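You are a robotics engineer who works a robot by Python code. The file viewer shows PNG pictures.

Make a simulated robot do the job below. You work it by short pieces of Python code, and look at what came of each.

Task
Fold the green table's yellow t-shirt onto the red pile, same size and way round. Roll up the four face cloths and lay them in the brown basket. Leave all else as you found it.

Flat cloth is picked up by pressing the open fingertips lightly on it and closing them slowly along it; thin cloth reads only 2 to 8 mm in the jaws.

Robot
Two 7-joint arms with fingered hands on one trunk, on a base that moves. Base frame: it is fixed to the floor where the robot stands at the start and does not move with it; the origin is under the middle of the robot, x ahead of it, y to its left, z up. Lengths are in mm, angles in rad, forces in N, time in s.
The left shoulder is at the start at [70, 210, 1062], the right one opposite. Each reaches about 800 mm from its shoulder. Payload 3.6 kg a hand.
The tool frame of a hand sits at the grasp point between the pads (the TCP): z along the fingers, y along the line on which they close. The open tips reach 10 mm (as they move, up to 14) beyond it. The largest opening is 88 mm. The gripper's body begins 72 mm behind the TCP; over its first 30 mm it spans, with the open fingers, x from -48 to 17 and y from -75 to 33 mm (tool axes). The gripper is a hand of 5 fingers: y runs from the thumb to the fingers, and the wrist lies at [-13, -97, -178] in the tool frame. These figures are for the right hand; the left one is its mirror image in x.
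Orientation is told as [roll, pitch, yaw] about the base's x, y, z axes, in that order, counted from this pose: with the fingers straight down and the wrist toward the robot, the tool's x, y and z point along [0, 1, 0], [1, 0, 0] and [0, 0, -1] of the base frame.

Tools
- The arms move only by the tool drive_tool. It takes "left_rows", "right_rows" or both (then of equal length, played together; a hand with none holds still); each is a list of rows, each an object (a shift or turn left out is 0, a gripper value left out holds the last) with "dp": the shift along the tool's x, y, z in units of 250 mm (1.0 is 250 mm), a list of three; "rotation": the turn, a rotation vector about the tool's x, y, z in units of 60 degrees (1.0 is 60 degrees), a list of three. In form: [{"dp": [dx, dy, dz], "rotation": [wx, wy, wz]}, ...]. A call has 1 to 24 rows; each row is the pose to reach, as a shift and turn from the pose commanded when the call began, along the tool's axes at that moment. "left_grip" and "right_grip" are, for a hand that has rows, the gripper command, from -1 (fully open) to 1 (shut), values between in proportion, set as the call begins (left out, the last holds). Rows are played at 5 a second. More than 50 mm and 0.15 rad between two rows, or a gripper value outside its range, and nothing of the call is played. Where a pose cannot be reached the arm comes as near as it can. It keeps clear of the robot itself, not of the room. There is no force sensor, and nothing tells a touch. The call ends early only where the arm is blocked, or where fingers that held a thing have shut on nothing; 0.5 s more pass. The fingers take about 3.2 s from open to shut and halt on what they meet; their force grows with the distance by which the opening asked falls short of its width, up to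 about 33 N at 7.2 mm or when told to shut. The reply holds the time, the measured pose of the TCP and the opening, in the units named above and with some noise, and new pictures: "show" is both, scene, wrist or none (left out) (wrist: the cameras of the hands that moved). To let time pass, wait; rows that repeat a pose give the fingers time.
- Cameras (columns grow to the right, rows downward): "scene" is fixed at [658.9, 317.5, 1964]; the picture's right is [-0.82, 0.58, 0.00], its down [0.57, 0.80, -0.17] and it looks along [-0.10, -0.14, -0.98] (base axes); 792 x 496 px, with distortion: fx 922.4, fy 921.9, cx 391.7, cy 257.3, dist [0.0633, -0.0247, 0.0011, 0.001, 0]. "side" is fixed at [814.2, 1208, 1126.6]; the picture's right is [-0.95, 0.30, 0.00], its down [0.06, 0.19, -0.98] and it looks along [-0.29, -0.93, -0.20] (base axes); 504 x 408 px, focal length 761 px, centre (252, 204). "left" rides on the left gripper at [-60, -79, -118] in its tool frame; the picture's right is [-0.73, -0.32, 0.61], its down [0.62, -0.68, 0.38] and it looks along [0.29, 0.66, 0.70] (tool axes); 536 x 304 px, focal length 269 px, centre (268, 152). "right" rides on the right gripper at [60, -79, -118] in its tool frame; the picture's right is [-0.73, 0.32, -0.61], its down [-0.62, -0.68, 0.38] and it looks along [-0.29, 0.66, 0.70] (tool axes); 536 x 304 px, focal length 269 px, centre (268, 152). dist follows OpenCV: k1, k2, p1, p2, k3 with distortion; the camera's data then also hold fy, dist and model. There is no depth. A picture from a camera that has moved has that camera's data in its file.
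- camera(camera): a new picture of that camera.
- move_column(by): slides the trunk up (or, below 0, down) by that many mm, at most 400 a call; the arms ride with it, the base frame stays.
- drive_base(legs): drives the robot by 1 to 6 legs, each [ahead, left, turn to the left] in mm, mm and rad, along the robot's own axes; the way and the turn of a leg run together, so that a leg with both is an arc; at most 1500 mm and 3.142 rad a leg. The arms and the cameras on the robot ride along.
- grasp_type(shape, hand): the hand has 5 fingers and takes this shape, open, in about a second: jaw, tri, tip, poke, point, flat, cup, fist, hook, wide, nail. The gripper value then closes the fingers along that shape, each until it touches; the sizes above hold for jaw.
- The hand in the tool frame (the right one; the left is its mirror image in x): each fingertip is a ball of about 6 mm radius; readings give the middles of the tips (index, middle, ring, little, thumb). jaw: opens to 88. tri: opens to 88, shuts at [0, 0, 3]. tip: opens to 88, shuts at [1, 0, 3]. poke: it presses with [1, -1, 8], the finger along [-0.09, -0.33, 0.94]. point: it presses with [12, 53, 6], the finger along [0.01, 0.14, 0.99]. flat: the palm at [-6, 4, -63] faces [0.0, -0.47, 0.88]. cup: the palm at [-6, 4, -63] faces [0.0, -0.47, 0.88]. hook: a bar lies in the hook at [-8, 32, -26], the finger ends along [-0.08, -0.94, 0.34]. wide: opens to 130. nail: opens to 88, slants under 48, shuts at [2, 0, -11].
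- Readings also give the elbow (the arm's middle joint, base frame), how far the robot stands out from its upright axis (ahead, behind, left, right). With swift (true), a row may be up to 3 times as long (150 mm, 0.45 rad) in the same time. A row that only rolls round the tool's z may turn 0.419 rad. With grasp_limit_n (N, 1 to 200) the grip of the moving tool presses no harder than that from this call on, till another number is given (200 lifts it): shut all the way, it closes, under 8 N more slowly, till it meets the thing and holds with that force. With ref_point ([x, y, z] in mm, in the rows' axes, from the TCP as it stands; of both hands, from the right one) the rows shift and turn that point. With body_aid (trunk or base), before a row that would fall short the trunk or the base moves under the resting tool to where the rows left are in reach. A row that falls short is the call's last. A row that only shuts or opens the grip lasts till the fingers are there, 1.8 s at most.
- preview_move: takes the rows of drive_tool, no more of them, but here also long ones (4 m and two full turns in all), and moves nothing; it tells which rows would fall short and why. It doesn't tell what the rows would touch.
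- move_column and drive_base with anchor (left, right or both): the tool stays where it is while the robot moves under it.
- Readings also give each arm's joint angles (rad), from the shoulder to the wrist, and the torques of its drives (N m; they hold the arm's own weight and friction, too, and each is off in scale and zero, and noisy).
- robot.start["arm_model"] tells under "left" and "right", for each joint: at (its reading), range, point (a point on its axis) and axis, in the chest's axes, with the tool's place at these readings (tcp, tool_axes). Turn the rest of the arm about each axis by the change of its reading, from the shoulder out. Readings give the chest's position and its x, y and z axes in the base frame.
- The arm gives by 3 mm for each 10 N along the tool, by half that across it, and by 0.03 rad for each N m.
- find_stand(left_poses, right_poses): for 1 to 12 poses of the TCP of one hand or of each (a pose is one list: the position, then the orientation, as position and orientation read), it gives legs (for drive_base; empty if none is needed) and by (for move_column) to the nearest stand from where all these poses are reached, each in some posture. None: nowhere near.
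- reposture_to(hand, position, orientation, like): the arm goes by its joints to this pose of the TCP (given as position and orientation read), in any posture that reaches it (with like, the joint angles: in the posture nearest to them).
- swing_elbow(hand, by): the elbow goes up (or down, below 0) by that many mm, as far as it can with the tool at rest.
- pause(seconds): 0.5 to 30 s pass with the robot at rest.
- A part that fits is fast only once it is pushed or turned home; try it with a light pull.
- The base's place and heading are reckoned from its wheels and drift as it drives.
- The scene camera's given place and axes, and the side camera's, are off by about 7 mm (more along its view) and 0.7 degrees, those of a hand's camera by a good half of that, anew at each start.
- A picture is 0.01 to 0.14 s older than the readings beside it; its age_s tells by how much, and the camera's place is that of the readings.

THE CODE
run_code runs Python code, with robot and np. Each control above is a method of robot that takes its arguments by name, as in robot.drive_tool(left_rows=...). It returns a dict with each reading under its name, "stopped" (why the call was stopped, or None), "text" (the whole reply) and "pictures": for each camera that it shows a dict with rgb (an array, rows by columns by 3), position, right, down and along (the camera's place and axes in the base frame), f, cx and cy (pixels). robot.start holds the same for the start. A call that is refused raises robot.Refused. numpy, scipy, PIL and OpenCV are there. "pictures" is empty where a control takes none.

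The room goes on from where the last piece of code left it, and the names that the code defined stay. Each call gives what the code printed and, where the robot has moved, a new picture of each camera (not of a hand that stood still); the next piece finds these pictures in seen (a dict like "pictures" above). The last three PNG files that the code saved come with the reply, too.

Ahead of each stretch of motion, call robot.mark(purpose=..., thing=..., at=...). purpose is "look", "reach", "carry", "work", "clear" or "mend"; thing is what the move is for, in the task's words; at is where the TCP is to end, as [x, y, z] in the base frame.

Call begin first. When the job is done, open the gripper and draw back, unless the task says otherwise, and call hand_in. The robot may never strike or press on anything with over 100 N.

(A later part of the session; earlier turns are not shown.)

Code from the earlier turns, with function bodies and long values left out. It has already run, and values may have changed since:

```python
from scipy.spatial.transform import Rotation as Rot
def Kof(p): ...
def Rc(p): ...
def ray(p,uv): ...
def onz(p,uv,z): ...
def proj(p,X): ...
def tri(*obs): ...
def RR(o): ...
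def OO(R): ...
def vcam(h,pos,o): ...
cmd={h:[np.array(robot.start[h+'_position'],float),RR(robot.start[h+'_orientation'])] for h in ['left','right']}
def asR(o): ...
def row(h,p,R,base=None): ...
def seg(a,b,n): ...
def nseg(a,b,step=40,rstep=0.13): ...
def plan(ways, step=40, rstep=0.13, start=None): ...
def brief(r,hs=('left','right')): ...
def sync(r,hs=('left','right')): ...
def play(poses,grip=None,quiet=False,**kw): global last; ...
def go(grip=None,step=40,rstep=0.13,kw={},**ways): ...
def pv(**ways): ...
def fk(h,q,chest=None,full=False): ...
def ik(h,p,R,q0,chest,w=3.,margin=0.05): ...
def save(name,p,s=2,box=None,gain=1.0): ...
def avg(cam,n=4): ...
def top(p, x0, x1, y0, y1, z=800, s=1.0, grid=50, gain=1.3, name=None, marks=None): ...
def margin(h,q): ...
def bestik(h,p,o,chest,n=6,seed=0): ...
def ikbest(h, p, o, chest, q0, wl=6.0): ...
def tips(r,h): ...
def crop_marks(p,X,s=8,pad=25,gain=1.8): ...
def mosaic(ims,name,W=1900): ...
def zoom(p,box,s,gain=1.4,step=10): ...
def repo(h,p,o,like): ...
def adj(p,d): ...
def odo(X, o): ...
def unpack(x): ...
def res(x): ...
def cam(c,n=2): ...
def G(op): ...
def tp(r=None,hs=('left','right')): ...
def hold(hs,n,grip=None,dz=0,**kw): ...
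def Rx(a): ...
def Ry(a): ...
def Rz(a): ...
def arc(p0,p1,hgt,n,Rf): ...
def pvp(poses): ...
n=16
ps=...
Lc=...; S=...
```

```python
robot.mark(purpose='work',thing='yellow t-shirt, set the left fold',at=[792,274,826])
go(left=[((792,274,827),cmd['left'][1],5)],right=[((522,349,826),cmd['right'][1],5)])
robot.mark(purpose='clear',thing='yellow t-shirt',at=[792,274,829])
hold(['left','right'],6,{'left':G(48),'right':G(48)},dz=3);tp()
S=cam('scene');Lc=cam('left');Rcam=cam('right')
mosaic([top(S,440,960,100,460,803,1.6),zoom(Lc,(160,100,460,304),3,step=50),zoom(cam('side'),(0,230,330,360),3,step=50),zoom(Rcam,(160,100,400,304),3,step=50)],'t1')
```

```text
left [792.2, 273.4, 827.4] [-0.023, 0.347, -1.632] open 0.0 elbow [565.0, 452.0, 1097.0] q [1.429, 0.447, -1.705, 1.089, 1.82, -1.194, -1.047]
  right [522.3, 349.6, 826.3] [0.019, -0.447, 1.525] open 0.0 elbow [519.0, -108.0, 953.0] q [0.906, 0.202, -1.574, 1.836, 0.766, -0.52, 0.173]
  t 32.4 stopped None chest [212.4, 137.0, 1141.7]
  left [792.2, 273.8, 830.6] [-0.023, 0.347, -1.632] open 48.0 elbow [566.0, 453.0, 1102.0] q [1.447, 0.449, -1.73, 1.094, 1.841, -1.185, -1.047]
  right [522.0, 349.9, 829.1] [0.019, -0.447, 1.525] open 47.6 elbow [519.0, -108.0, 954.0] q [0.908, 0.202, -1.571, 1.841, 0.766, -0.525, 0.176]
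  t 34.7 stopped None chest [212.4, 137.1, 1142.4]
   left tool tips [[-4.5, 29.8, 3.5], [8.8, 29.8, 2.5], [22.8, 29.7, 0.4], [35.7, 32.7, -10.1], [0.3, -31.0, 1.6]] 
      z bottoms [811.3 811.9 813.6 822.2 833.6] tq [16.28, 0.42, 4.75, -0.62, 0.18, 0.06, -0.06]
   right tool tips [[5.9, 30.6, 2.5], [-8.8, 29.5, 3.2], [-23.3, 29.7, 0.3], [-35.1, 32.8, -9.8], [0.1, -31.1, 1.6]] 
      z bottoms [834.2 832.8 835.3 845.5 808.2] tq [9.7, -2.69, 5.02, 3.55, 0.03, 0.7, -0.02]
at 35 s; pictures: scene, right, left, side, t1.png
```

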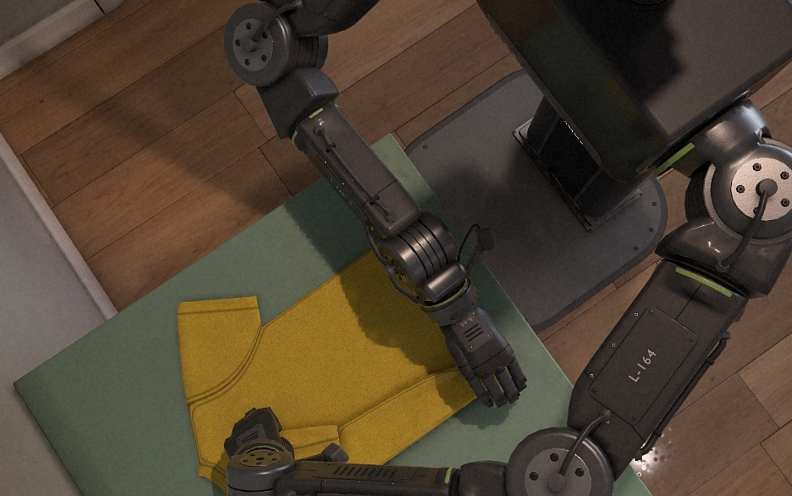

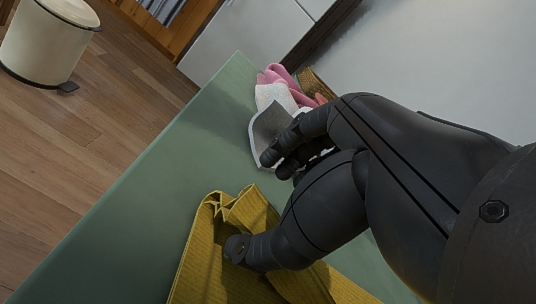

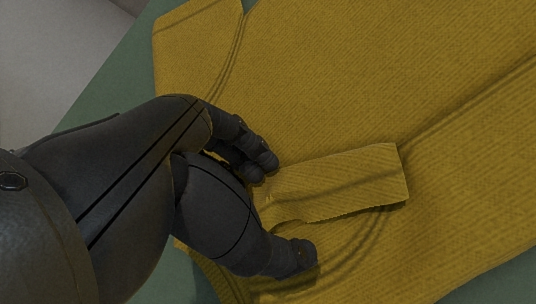

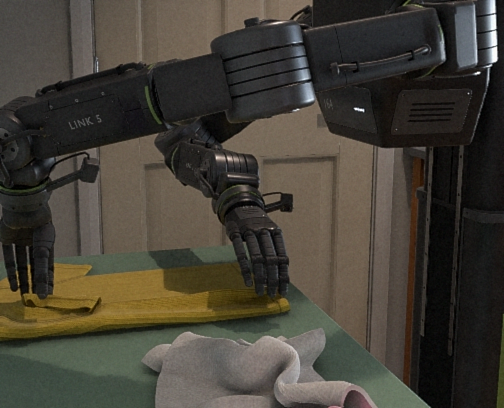

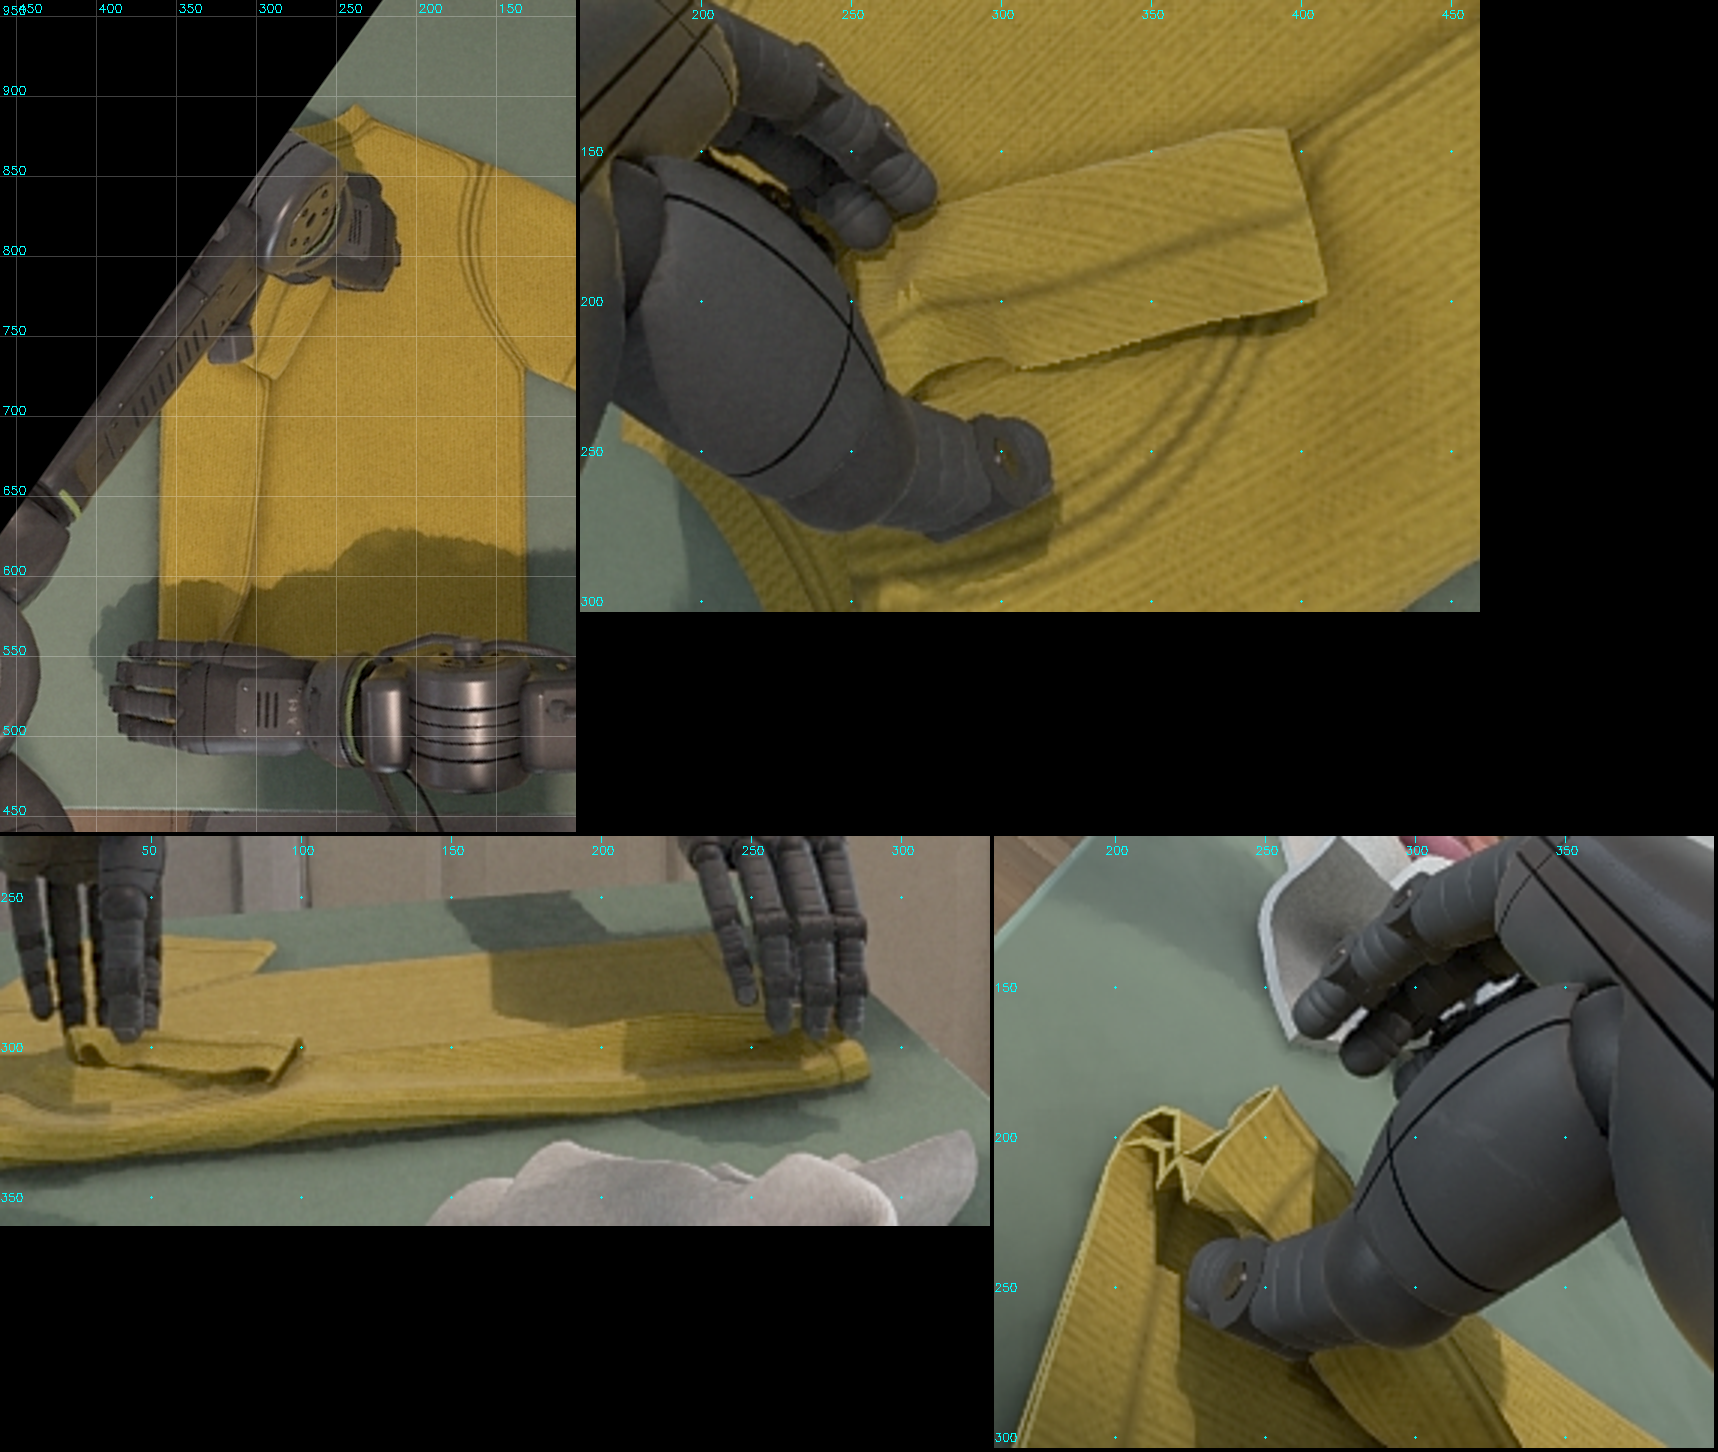

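```python
robot.mark(purpose='clear',thing='yellow t-shirt',at=[524,300,835])
go(left=[((792,262,838),Rx(0.15)@RR((0,0,-1.58)),12),((795,262,850),(0,0,-1.52),12),((800,300,875),(0,0,-1.5),25)],
   right=[((522,335,828),Rx(0.1)@RR((0,0,1.53)),12),((522,285,827),(0,0,1.53),12),((535,295,870),(0,0,1.53),25)],kw=dict(quiet=True))
robot.mark(purpose='reach',thing='yellow t-shirt, left fold edge',at=[800,352,860])
go(left=[((800,352,860),(0,0,-1.5),20)],right=[((560,352,860),(0,0,1.55),20)],grip={'left':G(28),'right':G(28)})
S=cam('scene');Lc=cam('left');Rcam=cam('right')
mosaic([top(S,440,960,100,460,806,1.5),top(Lc,440,960,100,460,806,1.5),top(Rcam,440,960,100,460,806,1.5),zoom(cam('side'),(0,230,330,360),3,step=50)],'t1')
```

```text
left [799.9, 352.6, 860.5] [0.0, -0.002, -1.499] open 26.1 elbow [524.0, 526.0, 1087.0] q [1.342, 0.721, -1.496, 1.086, 2.08, -1.187, -1.3]
  right [560.1, 352.8, 860.0] [0.003, 0.0, 1.548] open 28.9 elbow [564.0, -38.0, 1033.0] q [1.206, -0.024, -1.548, 1.646, 1.133, -0.984, 0.126]
  t 38.7 stopped None chest [212.5, 138.0, 1141.4]
at 39 s; pictures: scene, right, left, side, t1.png
```

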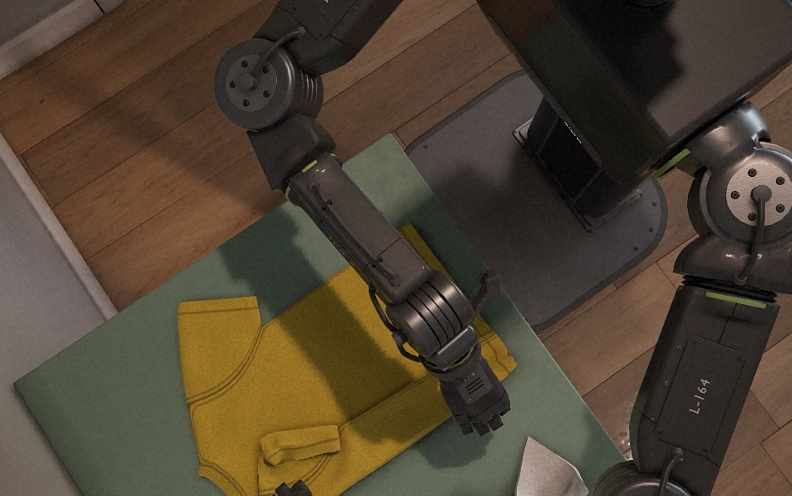

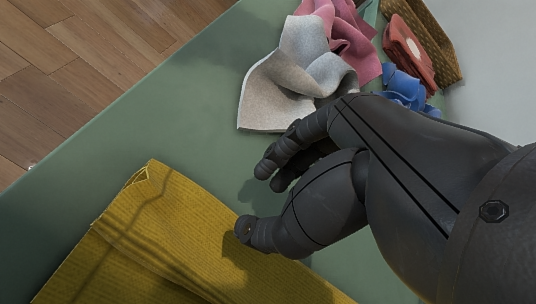

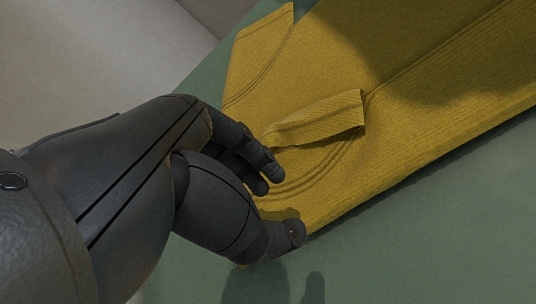

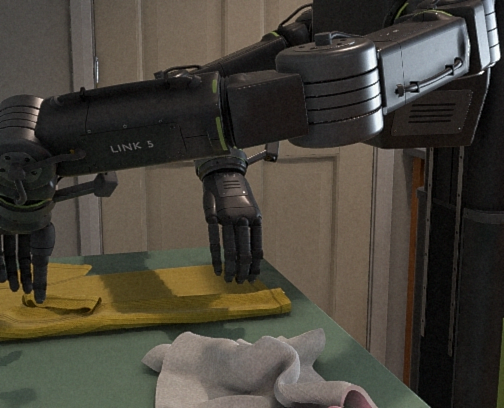

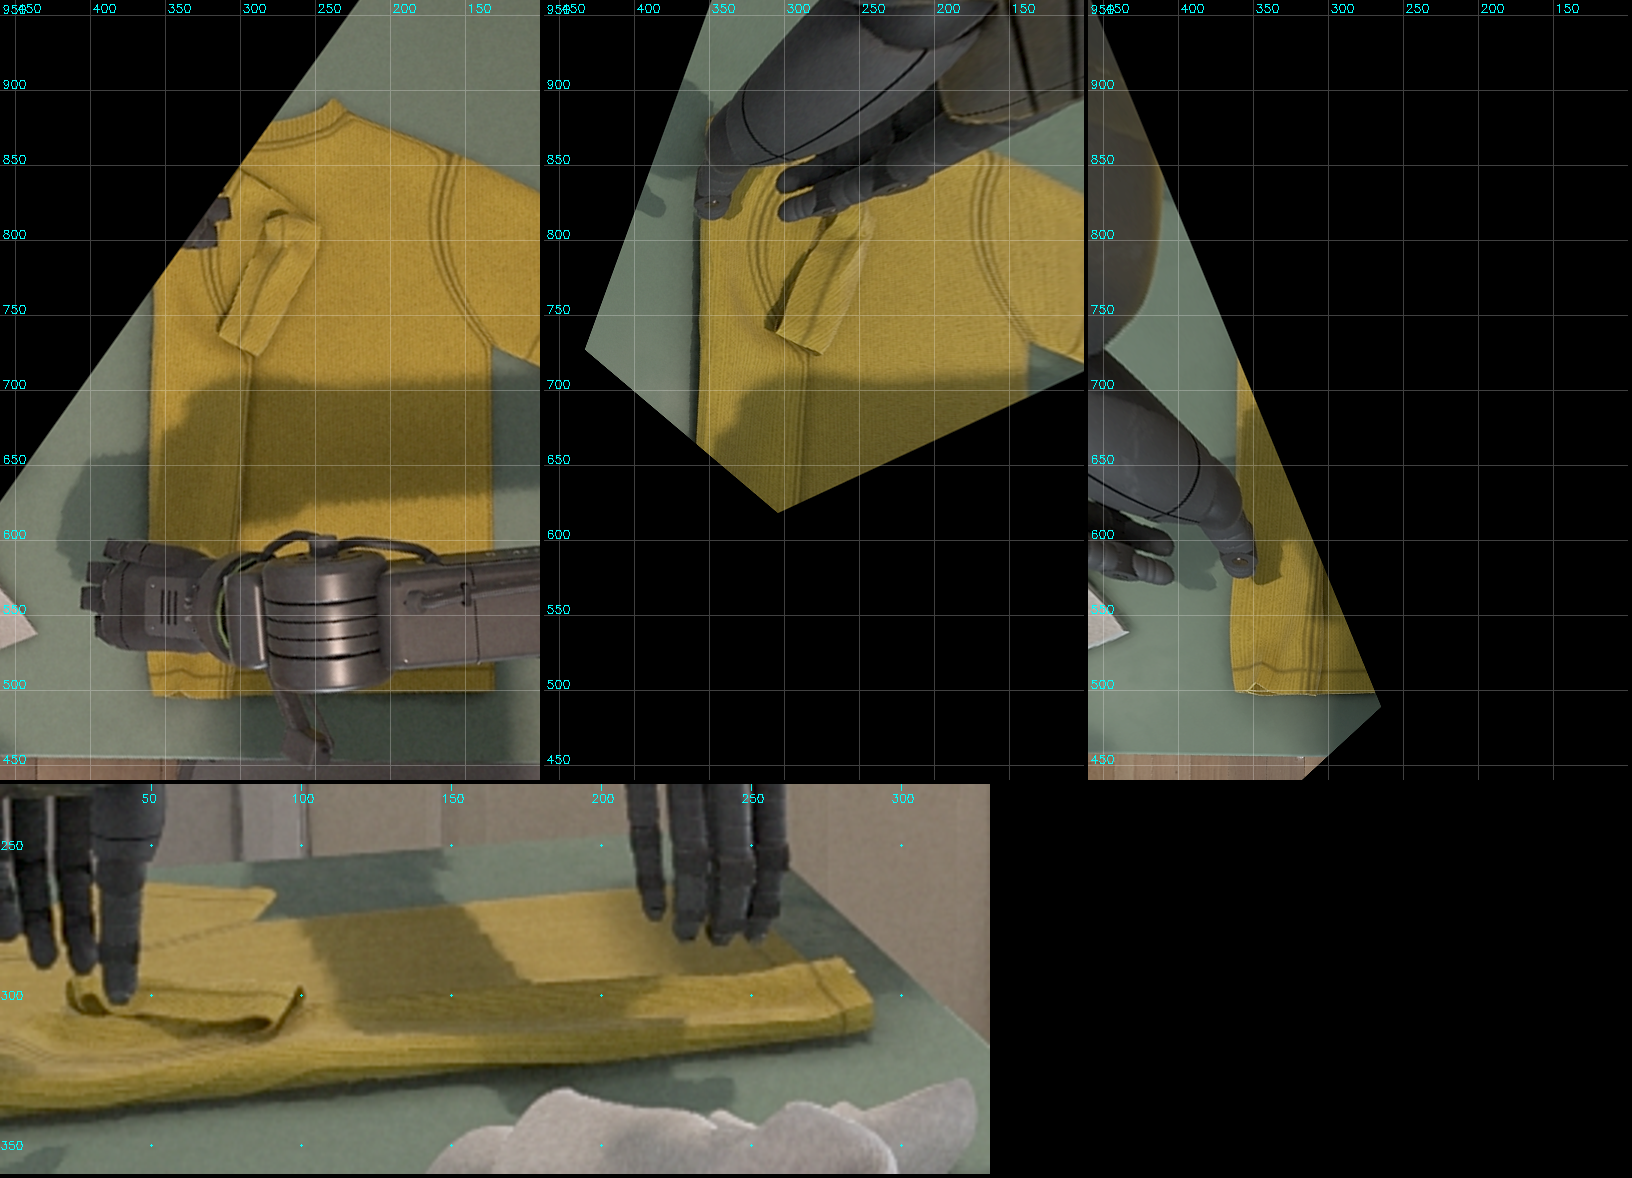

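```python
robot.mark(purpose='reach',thing='yellow t-shirt, left fold edge',at=[805,347,810])
oL=Rx(-0.07)@RR((0,0,-1.53));oR=Rx(-0.07)@RR((0,0,1.56))
go(left=[((805,347,825),oL,18),((805,347,810),oL,6)],right=[((555,349,825),oR,18),((555,349,810),oR,6)],kw=dict(quiet=True))
hold(['left','right'],6,{'left':1,'right':1},dz=-0.5);tp()
S=cam('scene');Lc=cam('left');Rcam=cam('right')
mosaic([top(S,440,960,20,460,806,1.3),zoom(Lc,(160,100,460,304),3,step=50),zoom(cam('side'),(0,230,330,360),3,step=50),zoom(Rcam,(130,100,400,304),3,step=50)],'t1')
```

```text
left [805.1, 346.2, 813.2] [0.002, -0.075, -1.534] open 0.0 elbow [532.0, 502.0, 1060.0] q [1.244, 0.627, -1.48, 0.883, 2.175, -1.185, -1.511]
  right [554.7, 349.2, 811.4] [-0.003, 0.073, 1.564] open 0.0 elbow [555.0, -27.0, 1017.0] q [1.15, -0.063, -1.621, 1.557, 1.101, -0.974, 0.082]
  t 43.0 stopped None chest [211.1, 137.0, 1142.3]
   left tool tips [[-5.9, 4.3, 4.0], [10.6, 3.4, 2.6], [23.0, -1.7, 1.6], [35.1, 0.1, -9.6], [-0.8, -7.3, 2.7]] 
      z bottoms [803.5 804.9 805.5 816.9 804. ] tq [12.01, 2.36, 2.14, -0.34, -0.35, 0.1, -0.1]
   right tool tips [[5.6, 0.2, 3.0], [-9.8, 1.1, 3.5], [-23.7, -0.9, 1.3], [-35.6, 0.2, -9.8], [-1.5, -11.6, 2.1]] 
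      z bottoms [802.4 801.9 804.2 815.3 804.2] tq [9.11, -2.42, 4.06, 1.77, 0.09, 0.36, 0.09]
at 44 s; pictures: scene, right, left, side, t1.png
```

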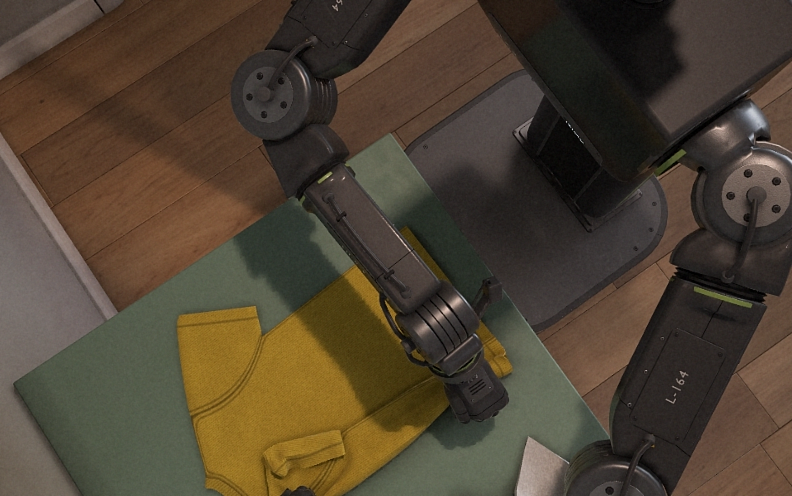

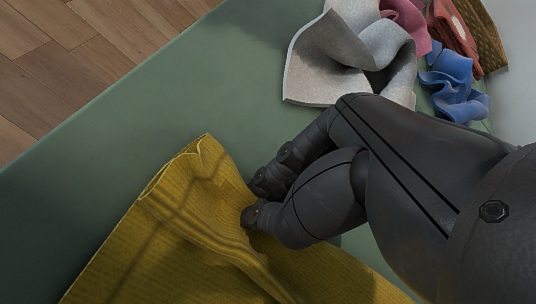

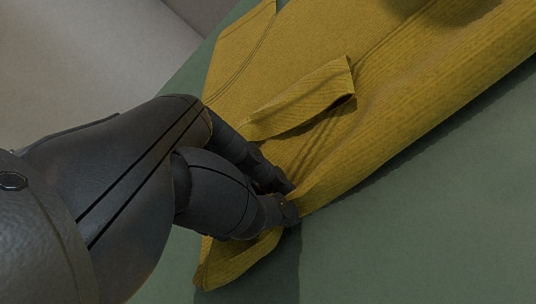

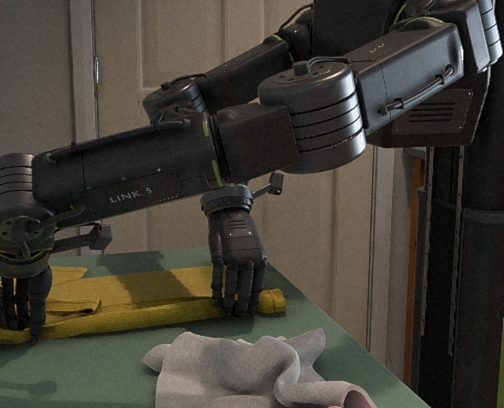

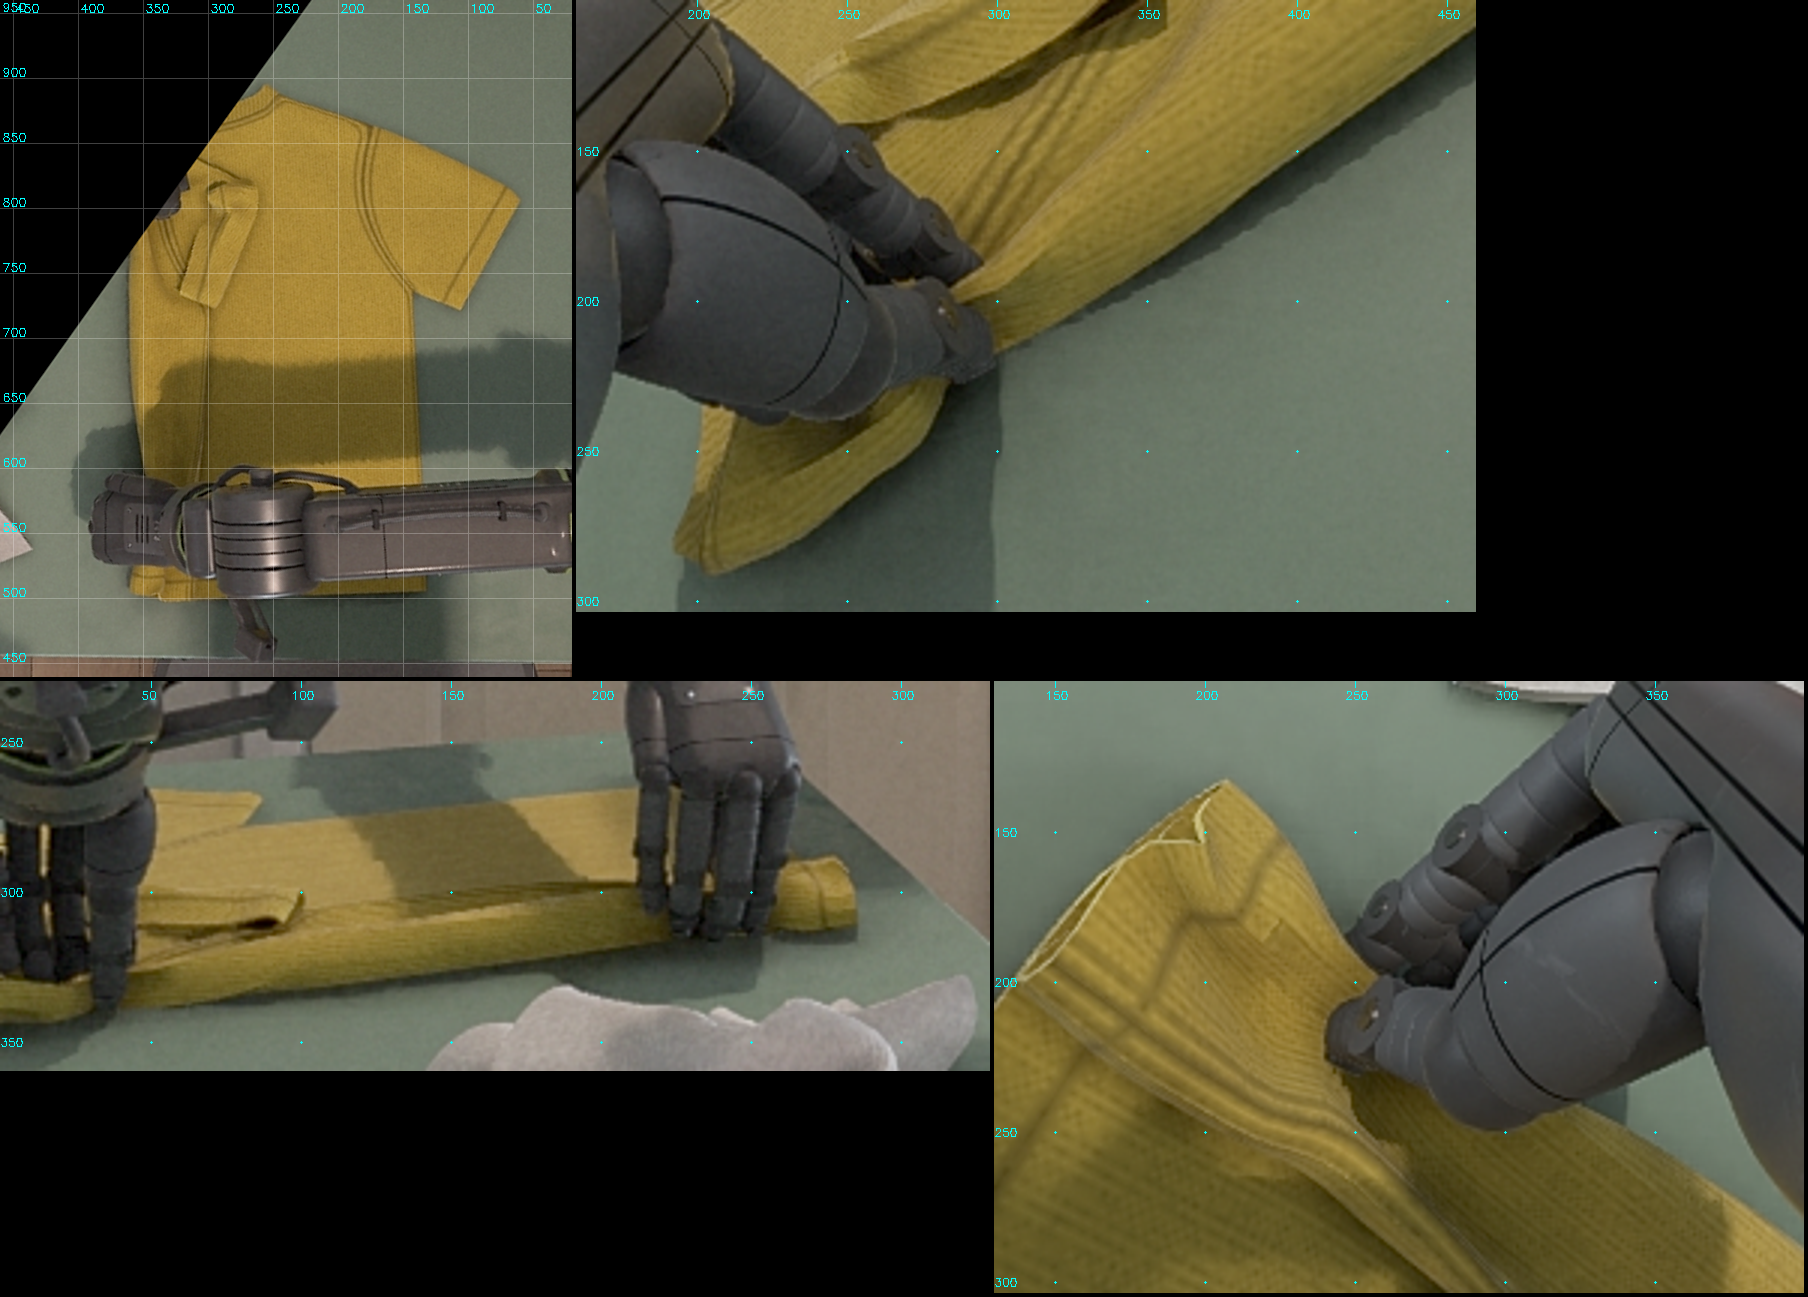

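```python
def curve(p0,p1,us,zs,n,Rf):
    from scipy.interpolate import PchipInterpolator
    p0=np.array(p0,float);p1=np.array(p1,float);t=np.linspace(0,1,len(us));U=PchipInterpolator(t,us);Z=PchipInterpolator(t,zs)
    uu=np.linspace(0,1,400);P=np.array([p0+(p1-p0)*U(x)+[0,0,Z(x)] for x in uu]);d=np.r_[0,np.cumsum(np.linalg.norm(np.diff(P,axis=0),axis=1))]
    out=[]
    for f in np.linspace(0,1,n+1)[1:]:
        g=0.7*f+0.3*(1-np.cos(np.pi*f))/2
        i=min(np.searchsorted(d,g*d[-1]),399);out.append((P[i],Rf(g)))
    return out
us=[0,0.06,0.22,0.45,0.7,0.9,1];zs=[0,32,66,74,48,15,0]
ps={'left':curve(cmd['left'][0],(817,76,826),us,zs,22,lambda t:Ry(-0.2*t)@Rx(-0.07+0.37*min(1,1.5*t))@RR((0,0,-1.53+0.06*t))),
    'right':curve(cmd['right'][0],(567,52,826),us,zs,22,lambda t:Rx(-0.07+0.47*min(1,1.5*t))@RR((0,0,1.56+0.05*t)))}
if pvp(ps):
    robot.mark(purpose='work',thing='yellow t-shirt, turn the body onto the right side',at=[817,76,826])
    play(ps);tp()
    S=cam('scene');Lc=cam('left');Rcam=cam('right')
    mosaic([top(S,440,960,-20,360,808,1.6),top(Rcam,440,960,-20,360,808,1.6),zoom(cam('side'),(0,200,330,340),4,step=50)],'t1')
```

```text
['every row is in reach']
  left [817.1, 75.5, 826.0] [0.237, 0.272, -1.41] open 0.0 elbow [583.0, 324.0, 1095.0] q [1.431, 0.023, -1.775, 0.925, 1.593, -0.89, -0.606]
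  right [566.9, 51.7, 825.7] [-0.012, -0.402, 1.611] open 0.0 elbow [406.0, -329.0, 1026.0] q [0.787, 1.061, -1.304, 2.058, 1.993, -0.646, -1.19]
  t 49.2 stopped None chest [212.2, 135.0, 1142.9]
   left tool tips [[-5.9, 4.3, 4.0], [11.2, 2.2, 3.4], [23.0, -1.7, 1.6], [35.1, 0.1, -9.6], [-1.0, -6.6, 2.3]] 
      z bottoms [813.8 818.8 824.2 836.9 819.4] tq [16.34, 0.51, 4.23, -0.68, -0.13, 0.41, -0.1]
   right tool tips [[6.1, 0.9, 2.8], [-10.5, 1.6, 5.3], [-23.7, -0.2, 0.6], [-35.6, 0.2, -9.8], [-0.2, -11.1, 1.8]] 
      z bottoms [817.4 815.6 819.3 829.2 813.7] tq [7.51, 4.38, 4.33, 2.71, 0.42, 0.18, 0.03]
at 52 s; pictures: scene, right, left, side, t1.png
```

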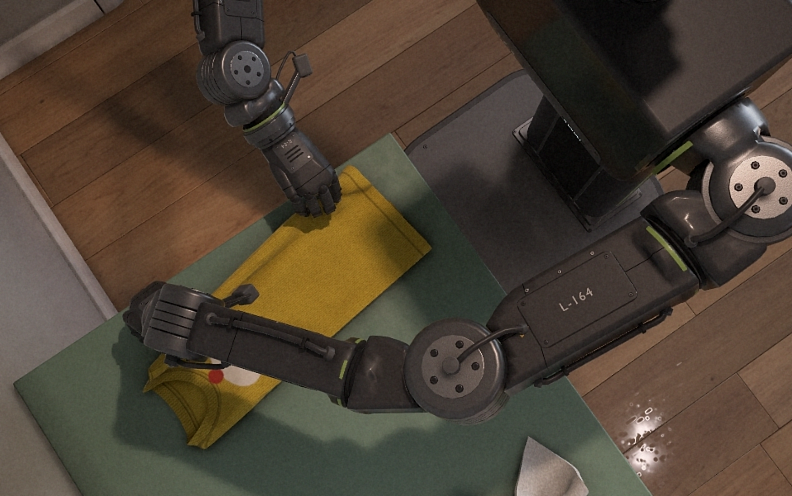

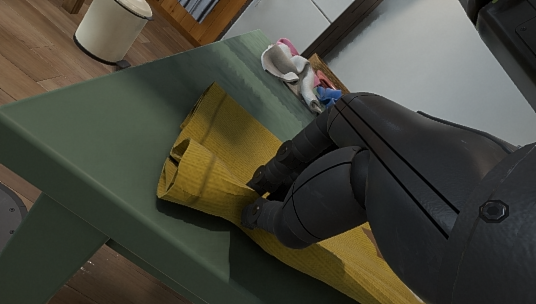

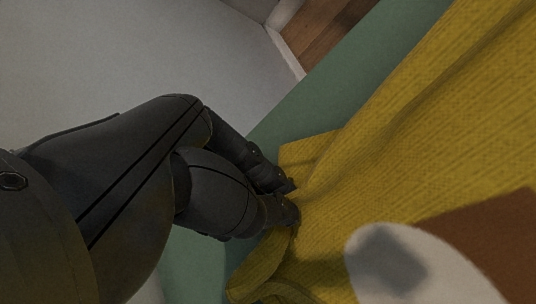

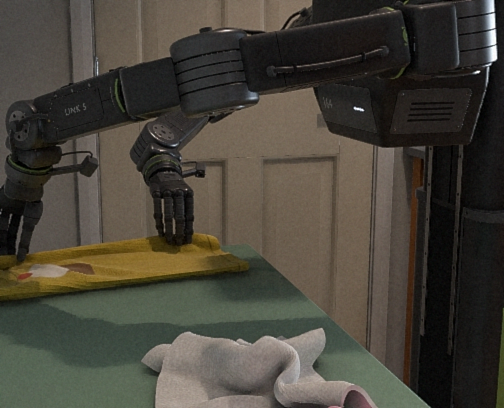

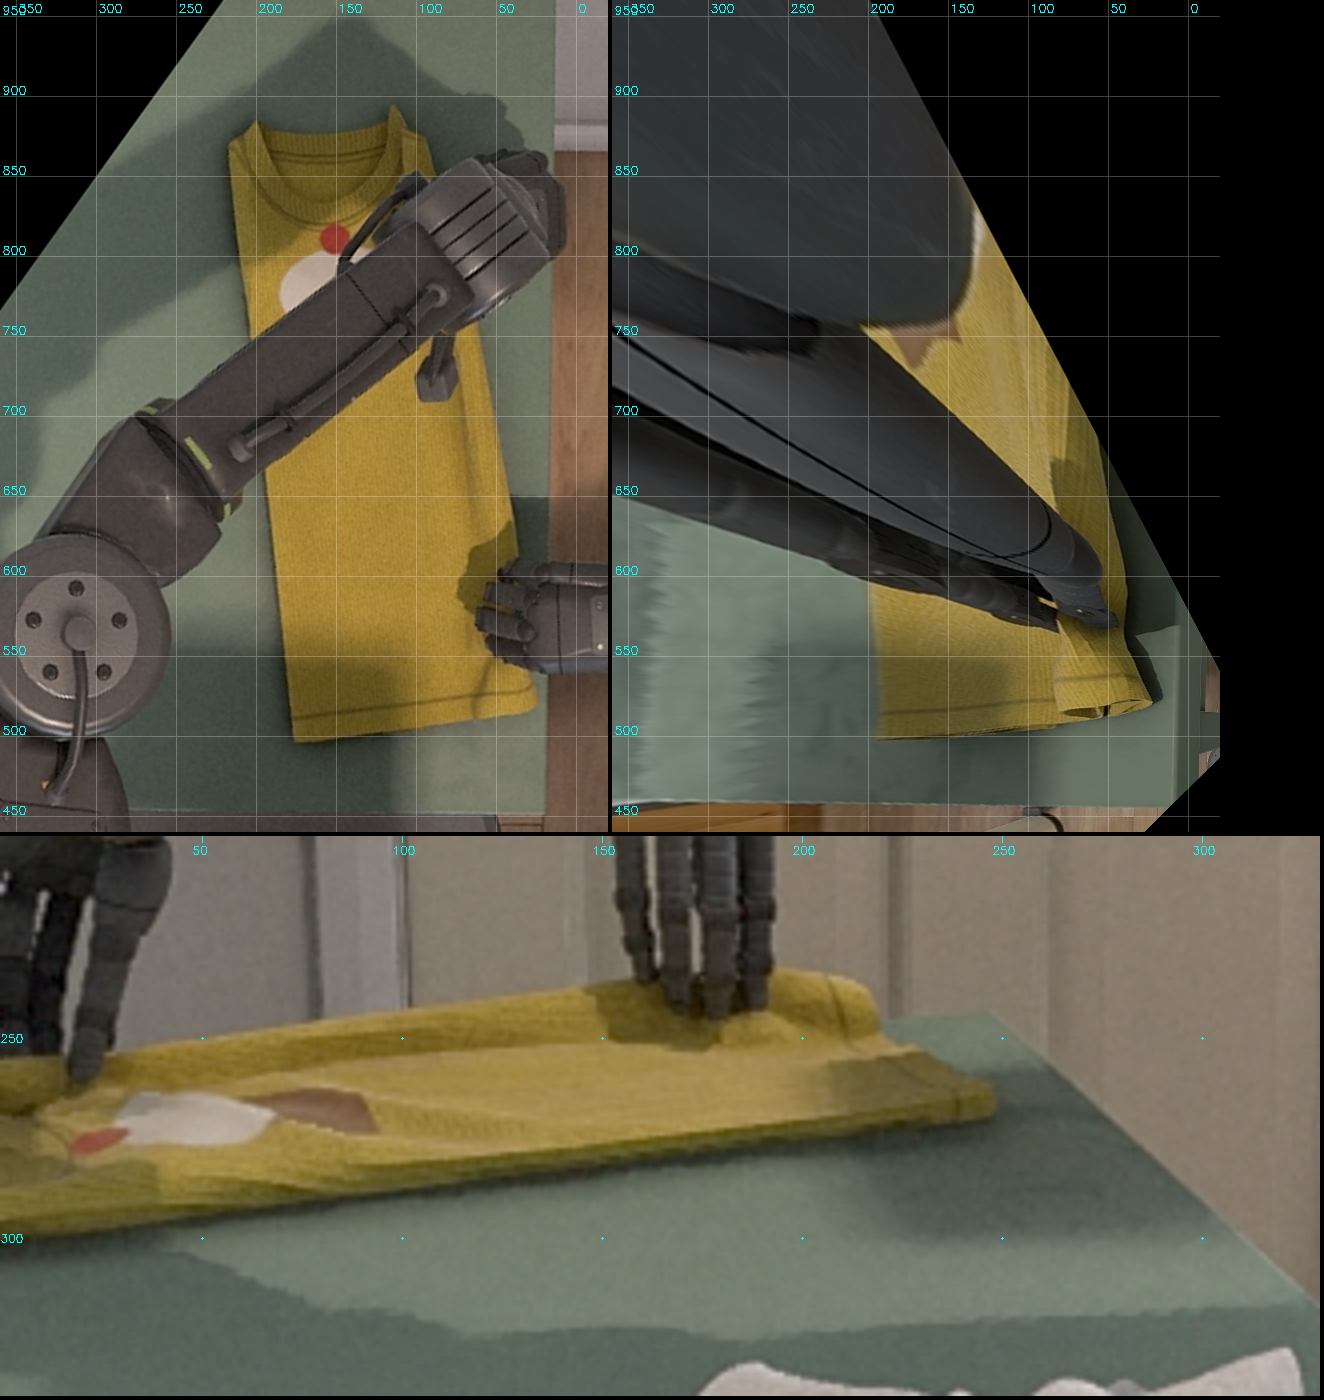

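```python
ps=plan({'left':[((814,130,885),Ry(-0.1)@Rx(0.2)@RR((0,0,-1.48)),20),((809,200,950),(0,0,-1.5),20),((806,235,968),(0,0,-1.52),15),((805,275,968),(0,0,-1.53),15)],
         'right':[((564,106,885),Rx(0.25)@RR((0,0,1.58)),20),((559,176,950),(0,0,1.57),20),((556,220,968),(0,0,1.56),15),((555,275,968),(0,0,1.56),15)]})
if pvp(ps):
    robot.mark(purpose='mend',thing='yellow t-shirt, widen the second fold',at=[805,275,968])
    play(ps)
    S=cam('scene');Lc=cam('left');Rcam=cam('right')
    mosaic([top(S,440,960,-20,360,803,1.6),zoom(cam('side'),(0,140,330,340),4,step=50)],'t1')
```

```text
['every row is in reach']
  left [805.1, 275.3, 968.0] [0.002, 0.002, -1.533] open 0.0 elbow [547.0, 499.0, 1134.0] q [1.524, 0.616, -1.468, 1.169, 2.051, -1.272, -1.051]
  right [555.2, 276.7, 967.8] [0.0, 0.0, 1.56] open 0.0 elbow [582.0, -111.0, 1109.0] q [1.445, 0.209, -1.445, 1.963, 1.372, -1.073, 0.199]
  t 61.2 stopped None chest [212.6, 137.3, 1143.8]
at 61 s; pictures: scene, right, left, side, t1.png
```

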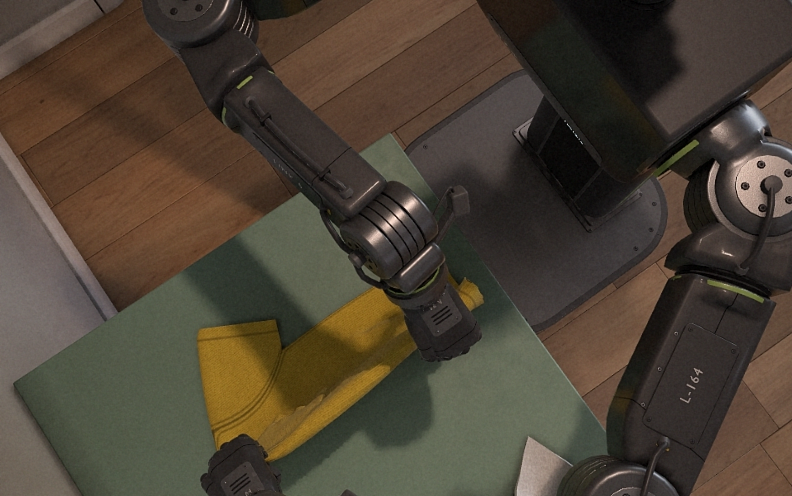

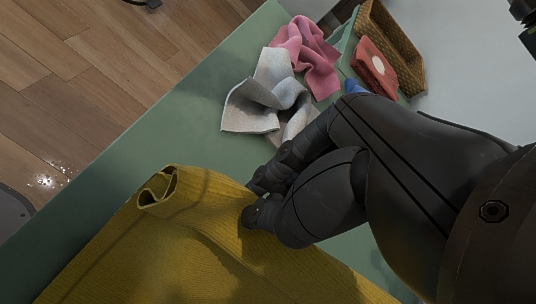

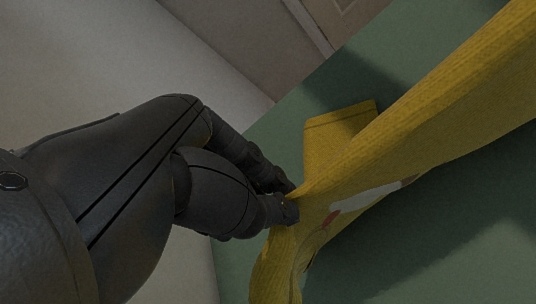

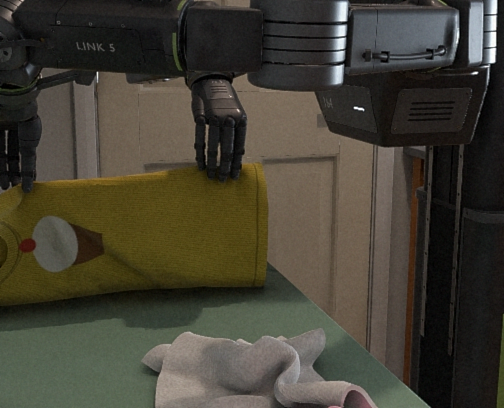

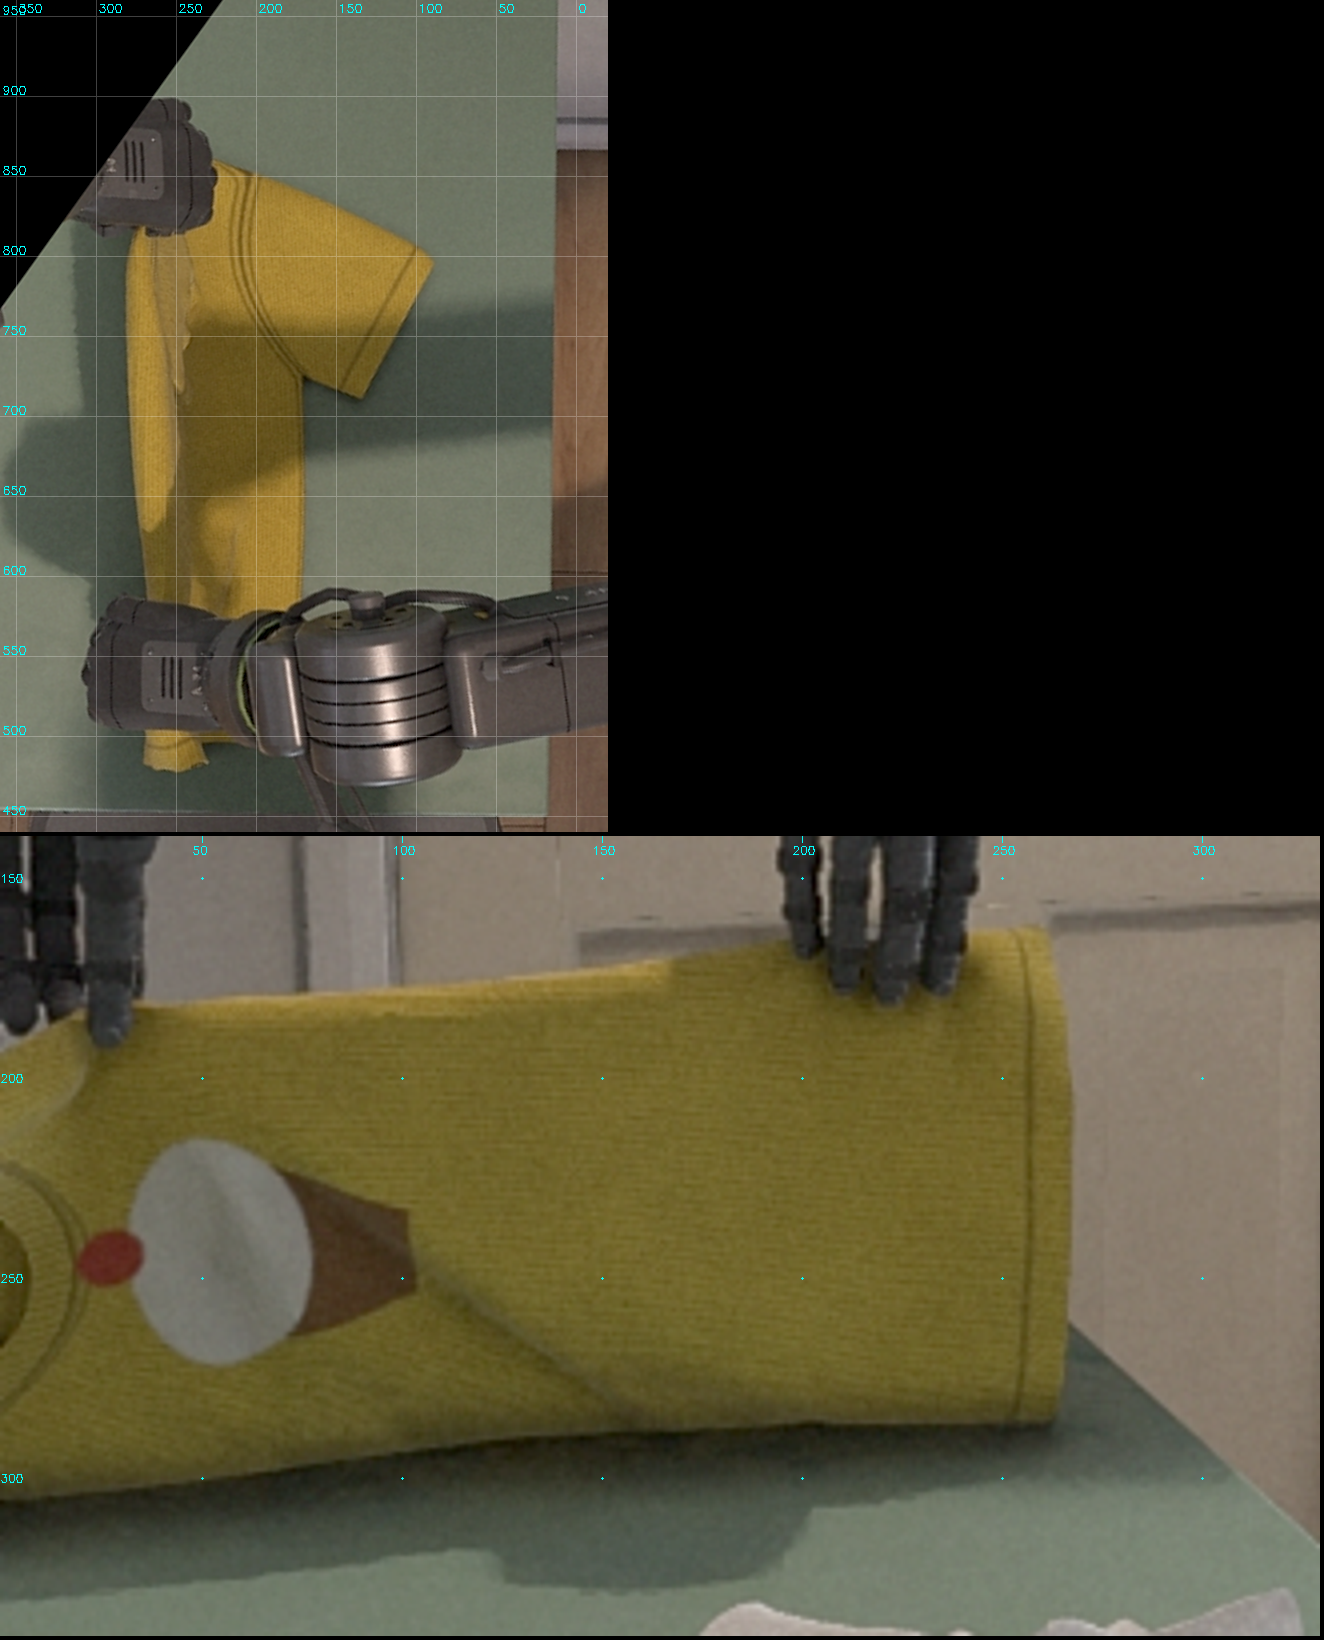

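```python
ps=plan({'left':[((805,232,955),(0,0,-1.53),15),((805,150,876),Ry(-0.08)@Rx(0.25)@RR((0,0,-1.53)),16),((805,100,830),Ry(-0.15)@Rx(0.4)@RR((0,0,-1.53)),14),((805,88,826),Ry(-0.15)@Rx(0.45)@RR((0,0,-1.53)),8)],
         'right':[((555,232,955),(0,0,1.56),15),((555,150,876),Rx(0.3)@RR((0,0,1.56)),16),((555,100,830),Rx(0.5)@RR((0,0,1.56)),14),((555,88,824),Rx(0.55)@RR((0,0,1.56)),8)]})
if pvp(ps):
    robot.mark(purpose='work',thing='yellow t-shirt, lay the body on the right side',at=[805,88,826])
    play(ps)
    S=cam('scene');Lc=cam('left');Rcam=cam('right')
    mosaic([top(S,440,960,-20,360,810,1.6),zoom(cam('side'),(0,200,330,340),3,step=50)],'t1')
```

```text
['every row is in reach']
  left [805.0, 86.3, 826.2] [0.187, 0.435, -1.456] open 0.0 elbow [581.0, 302.0, 1098.0] q [1.449, -0.051, -1.794, 0.84, 1.607, -1.061, -0.646]
  right [554.7, 87.4, 823.8] [0.007, -0.546, 1.559] open 0.0 elbow [403.0, -319.0, 1002.0] q [0.688, 1.009, -1.286, 2.061, 2.103, -0.522, -1.309]
  t 65.4 stopped None chest [212.1, 135.0, 1141.8]
at 66 s; pictures: scene, right, left, side, t1.png
```

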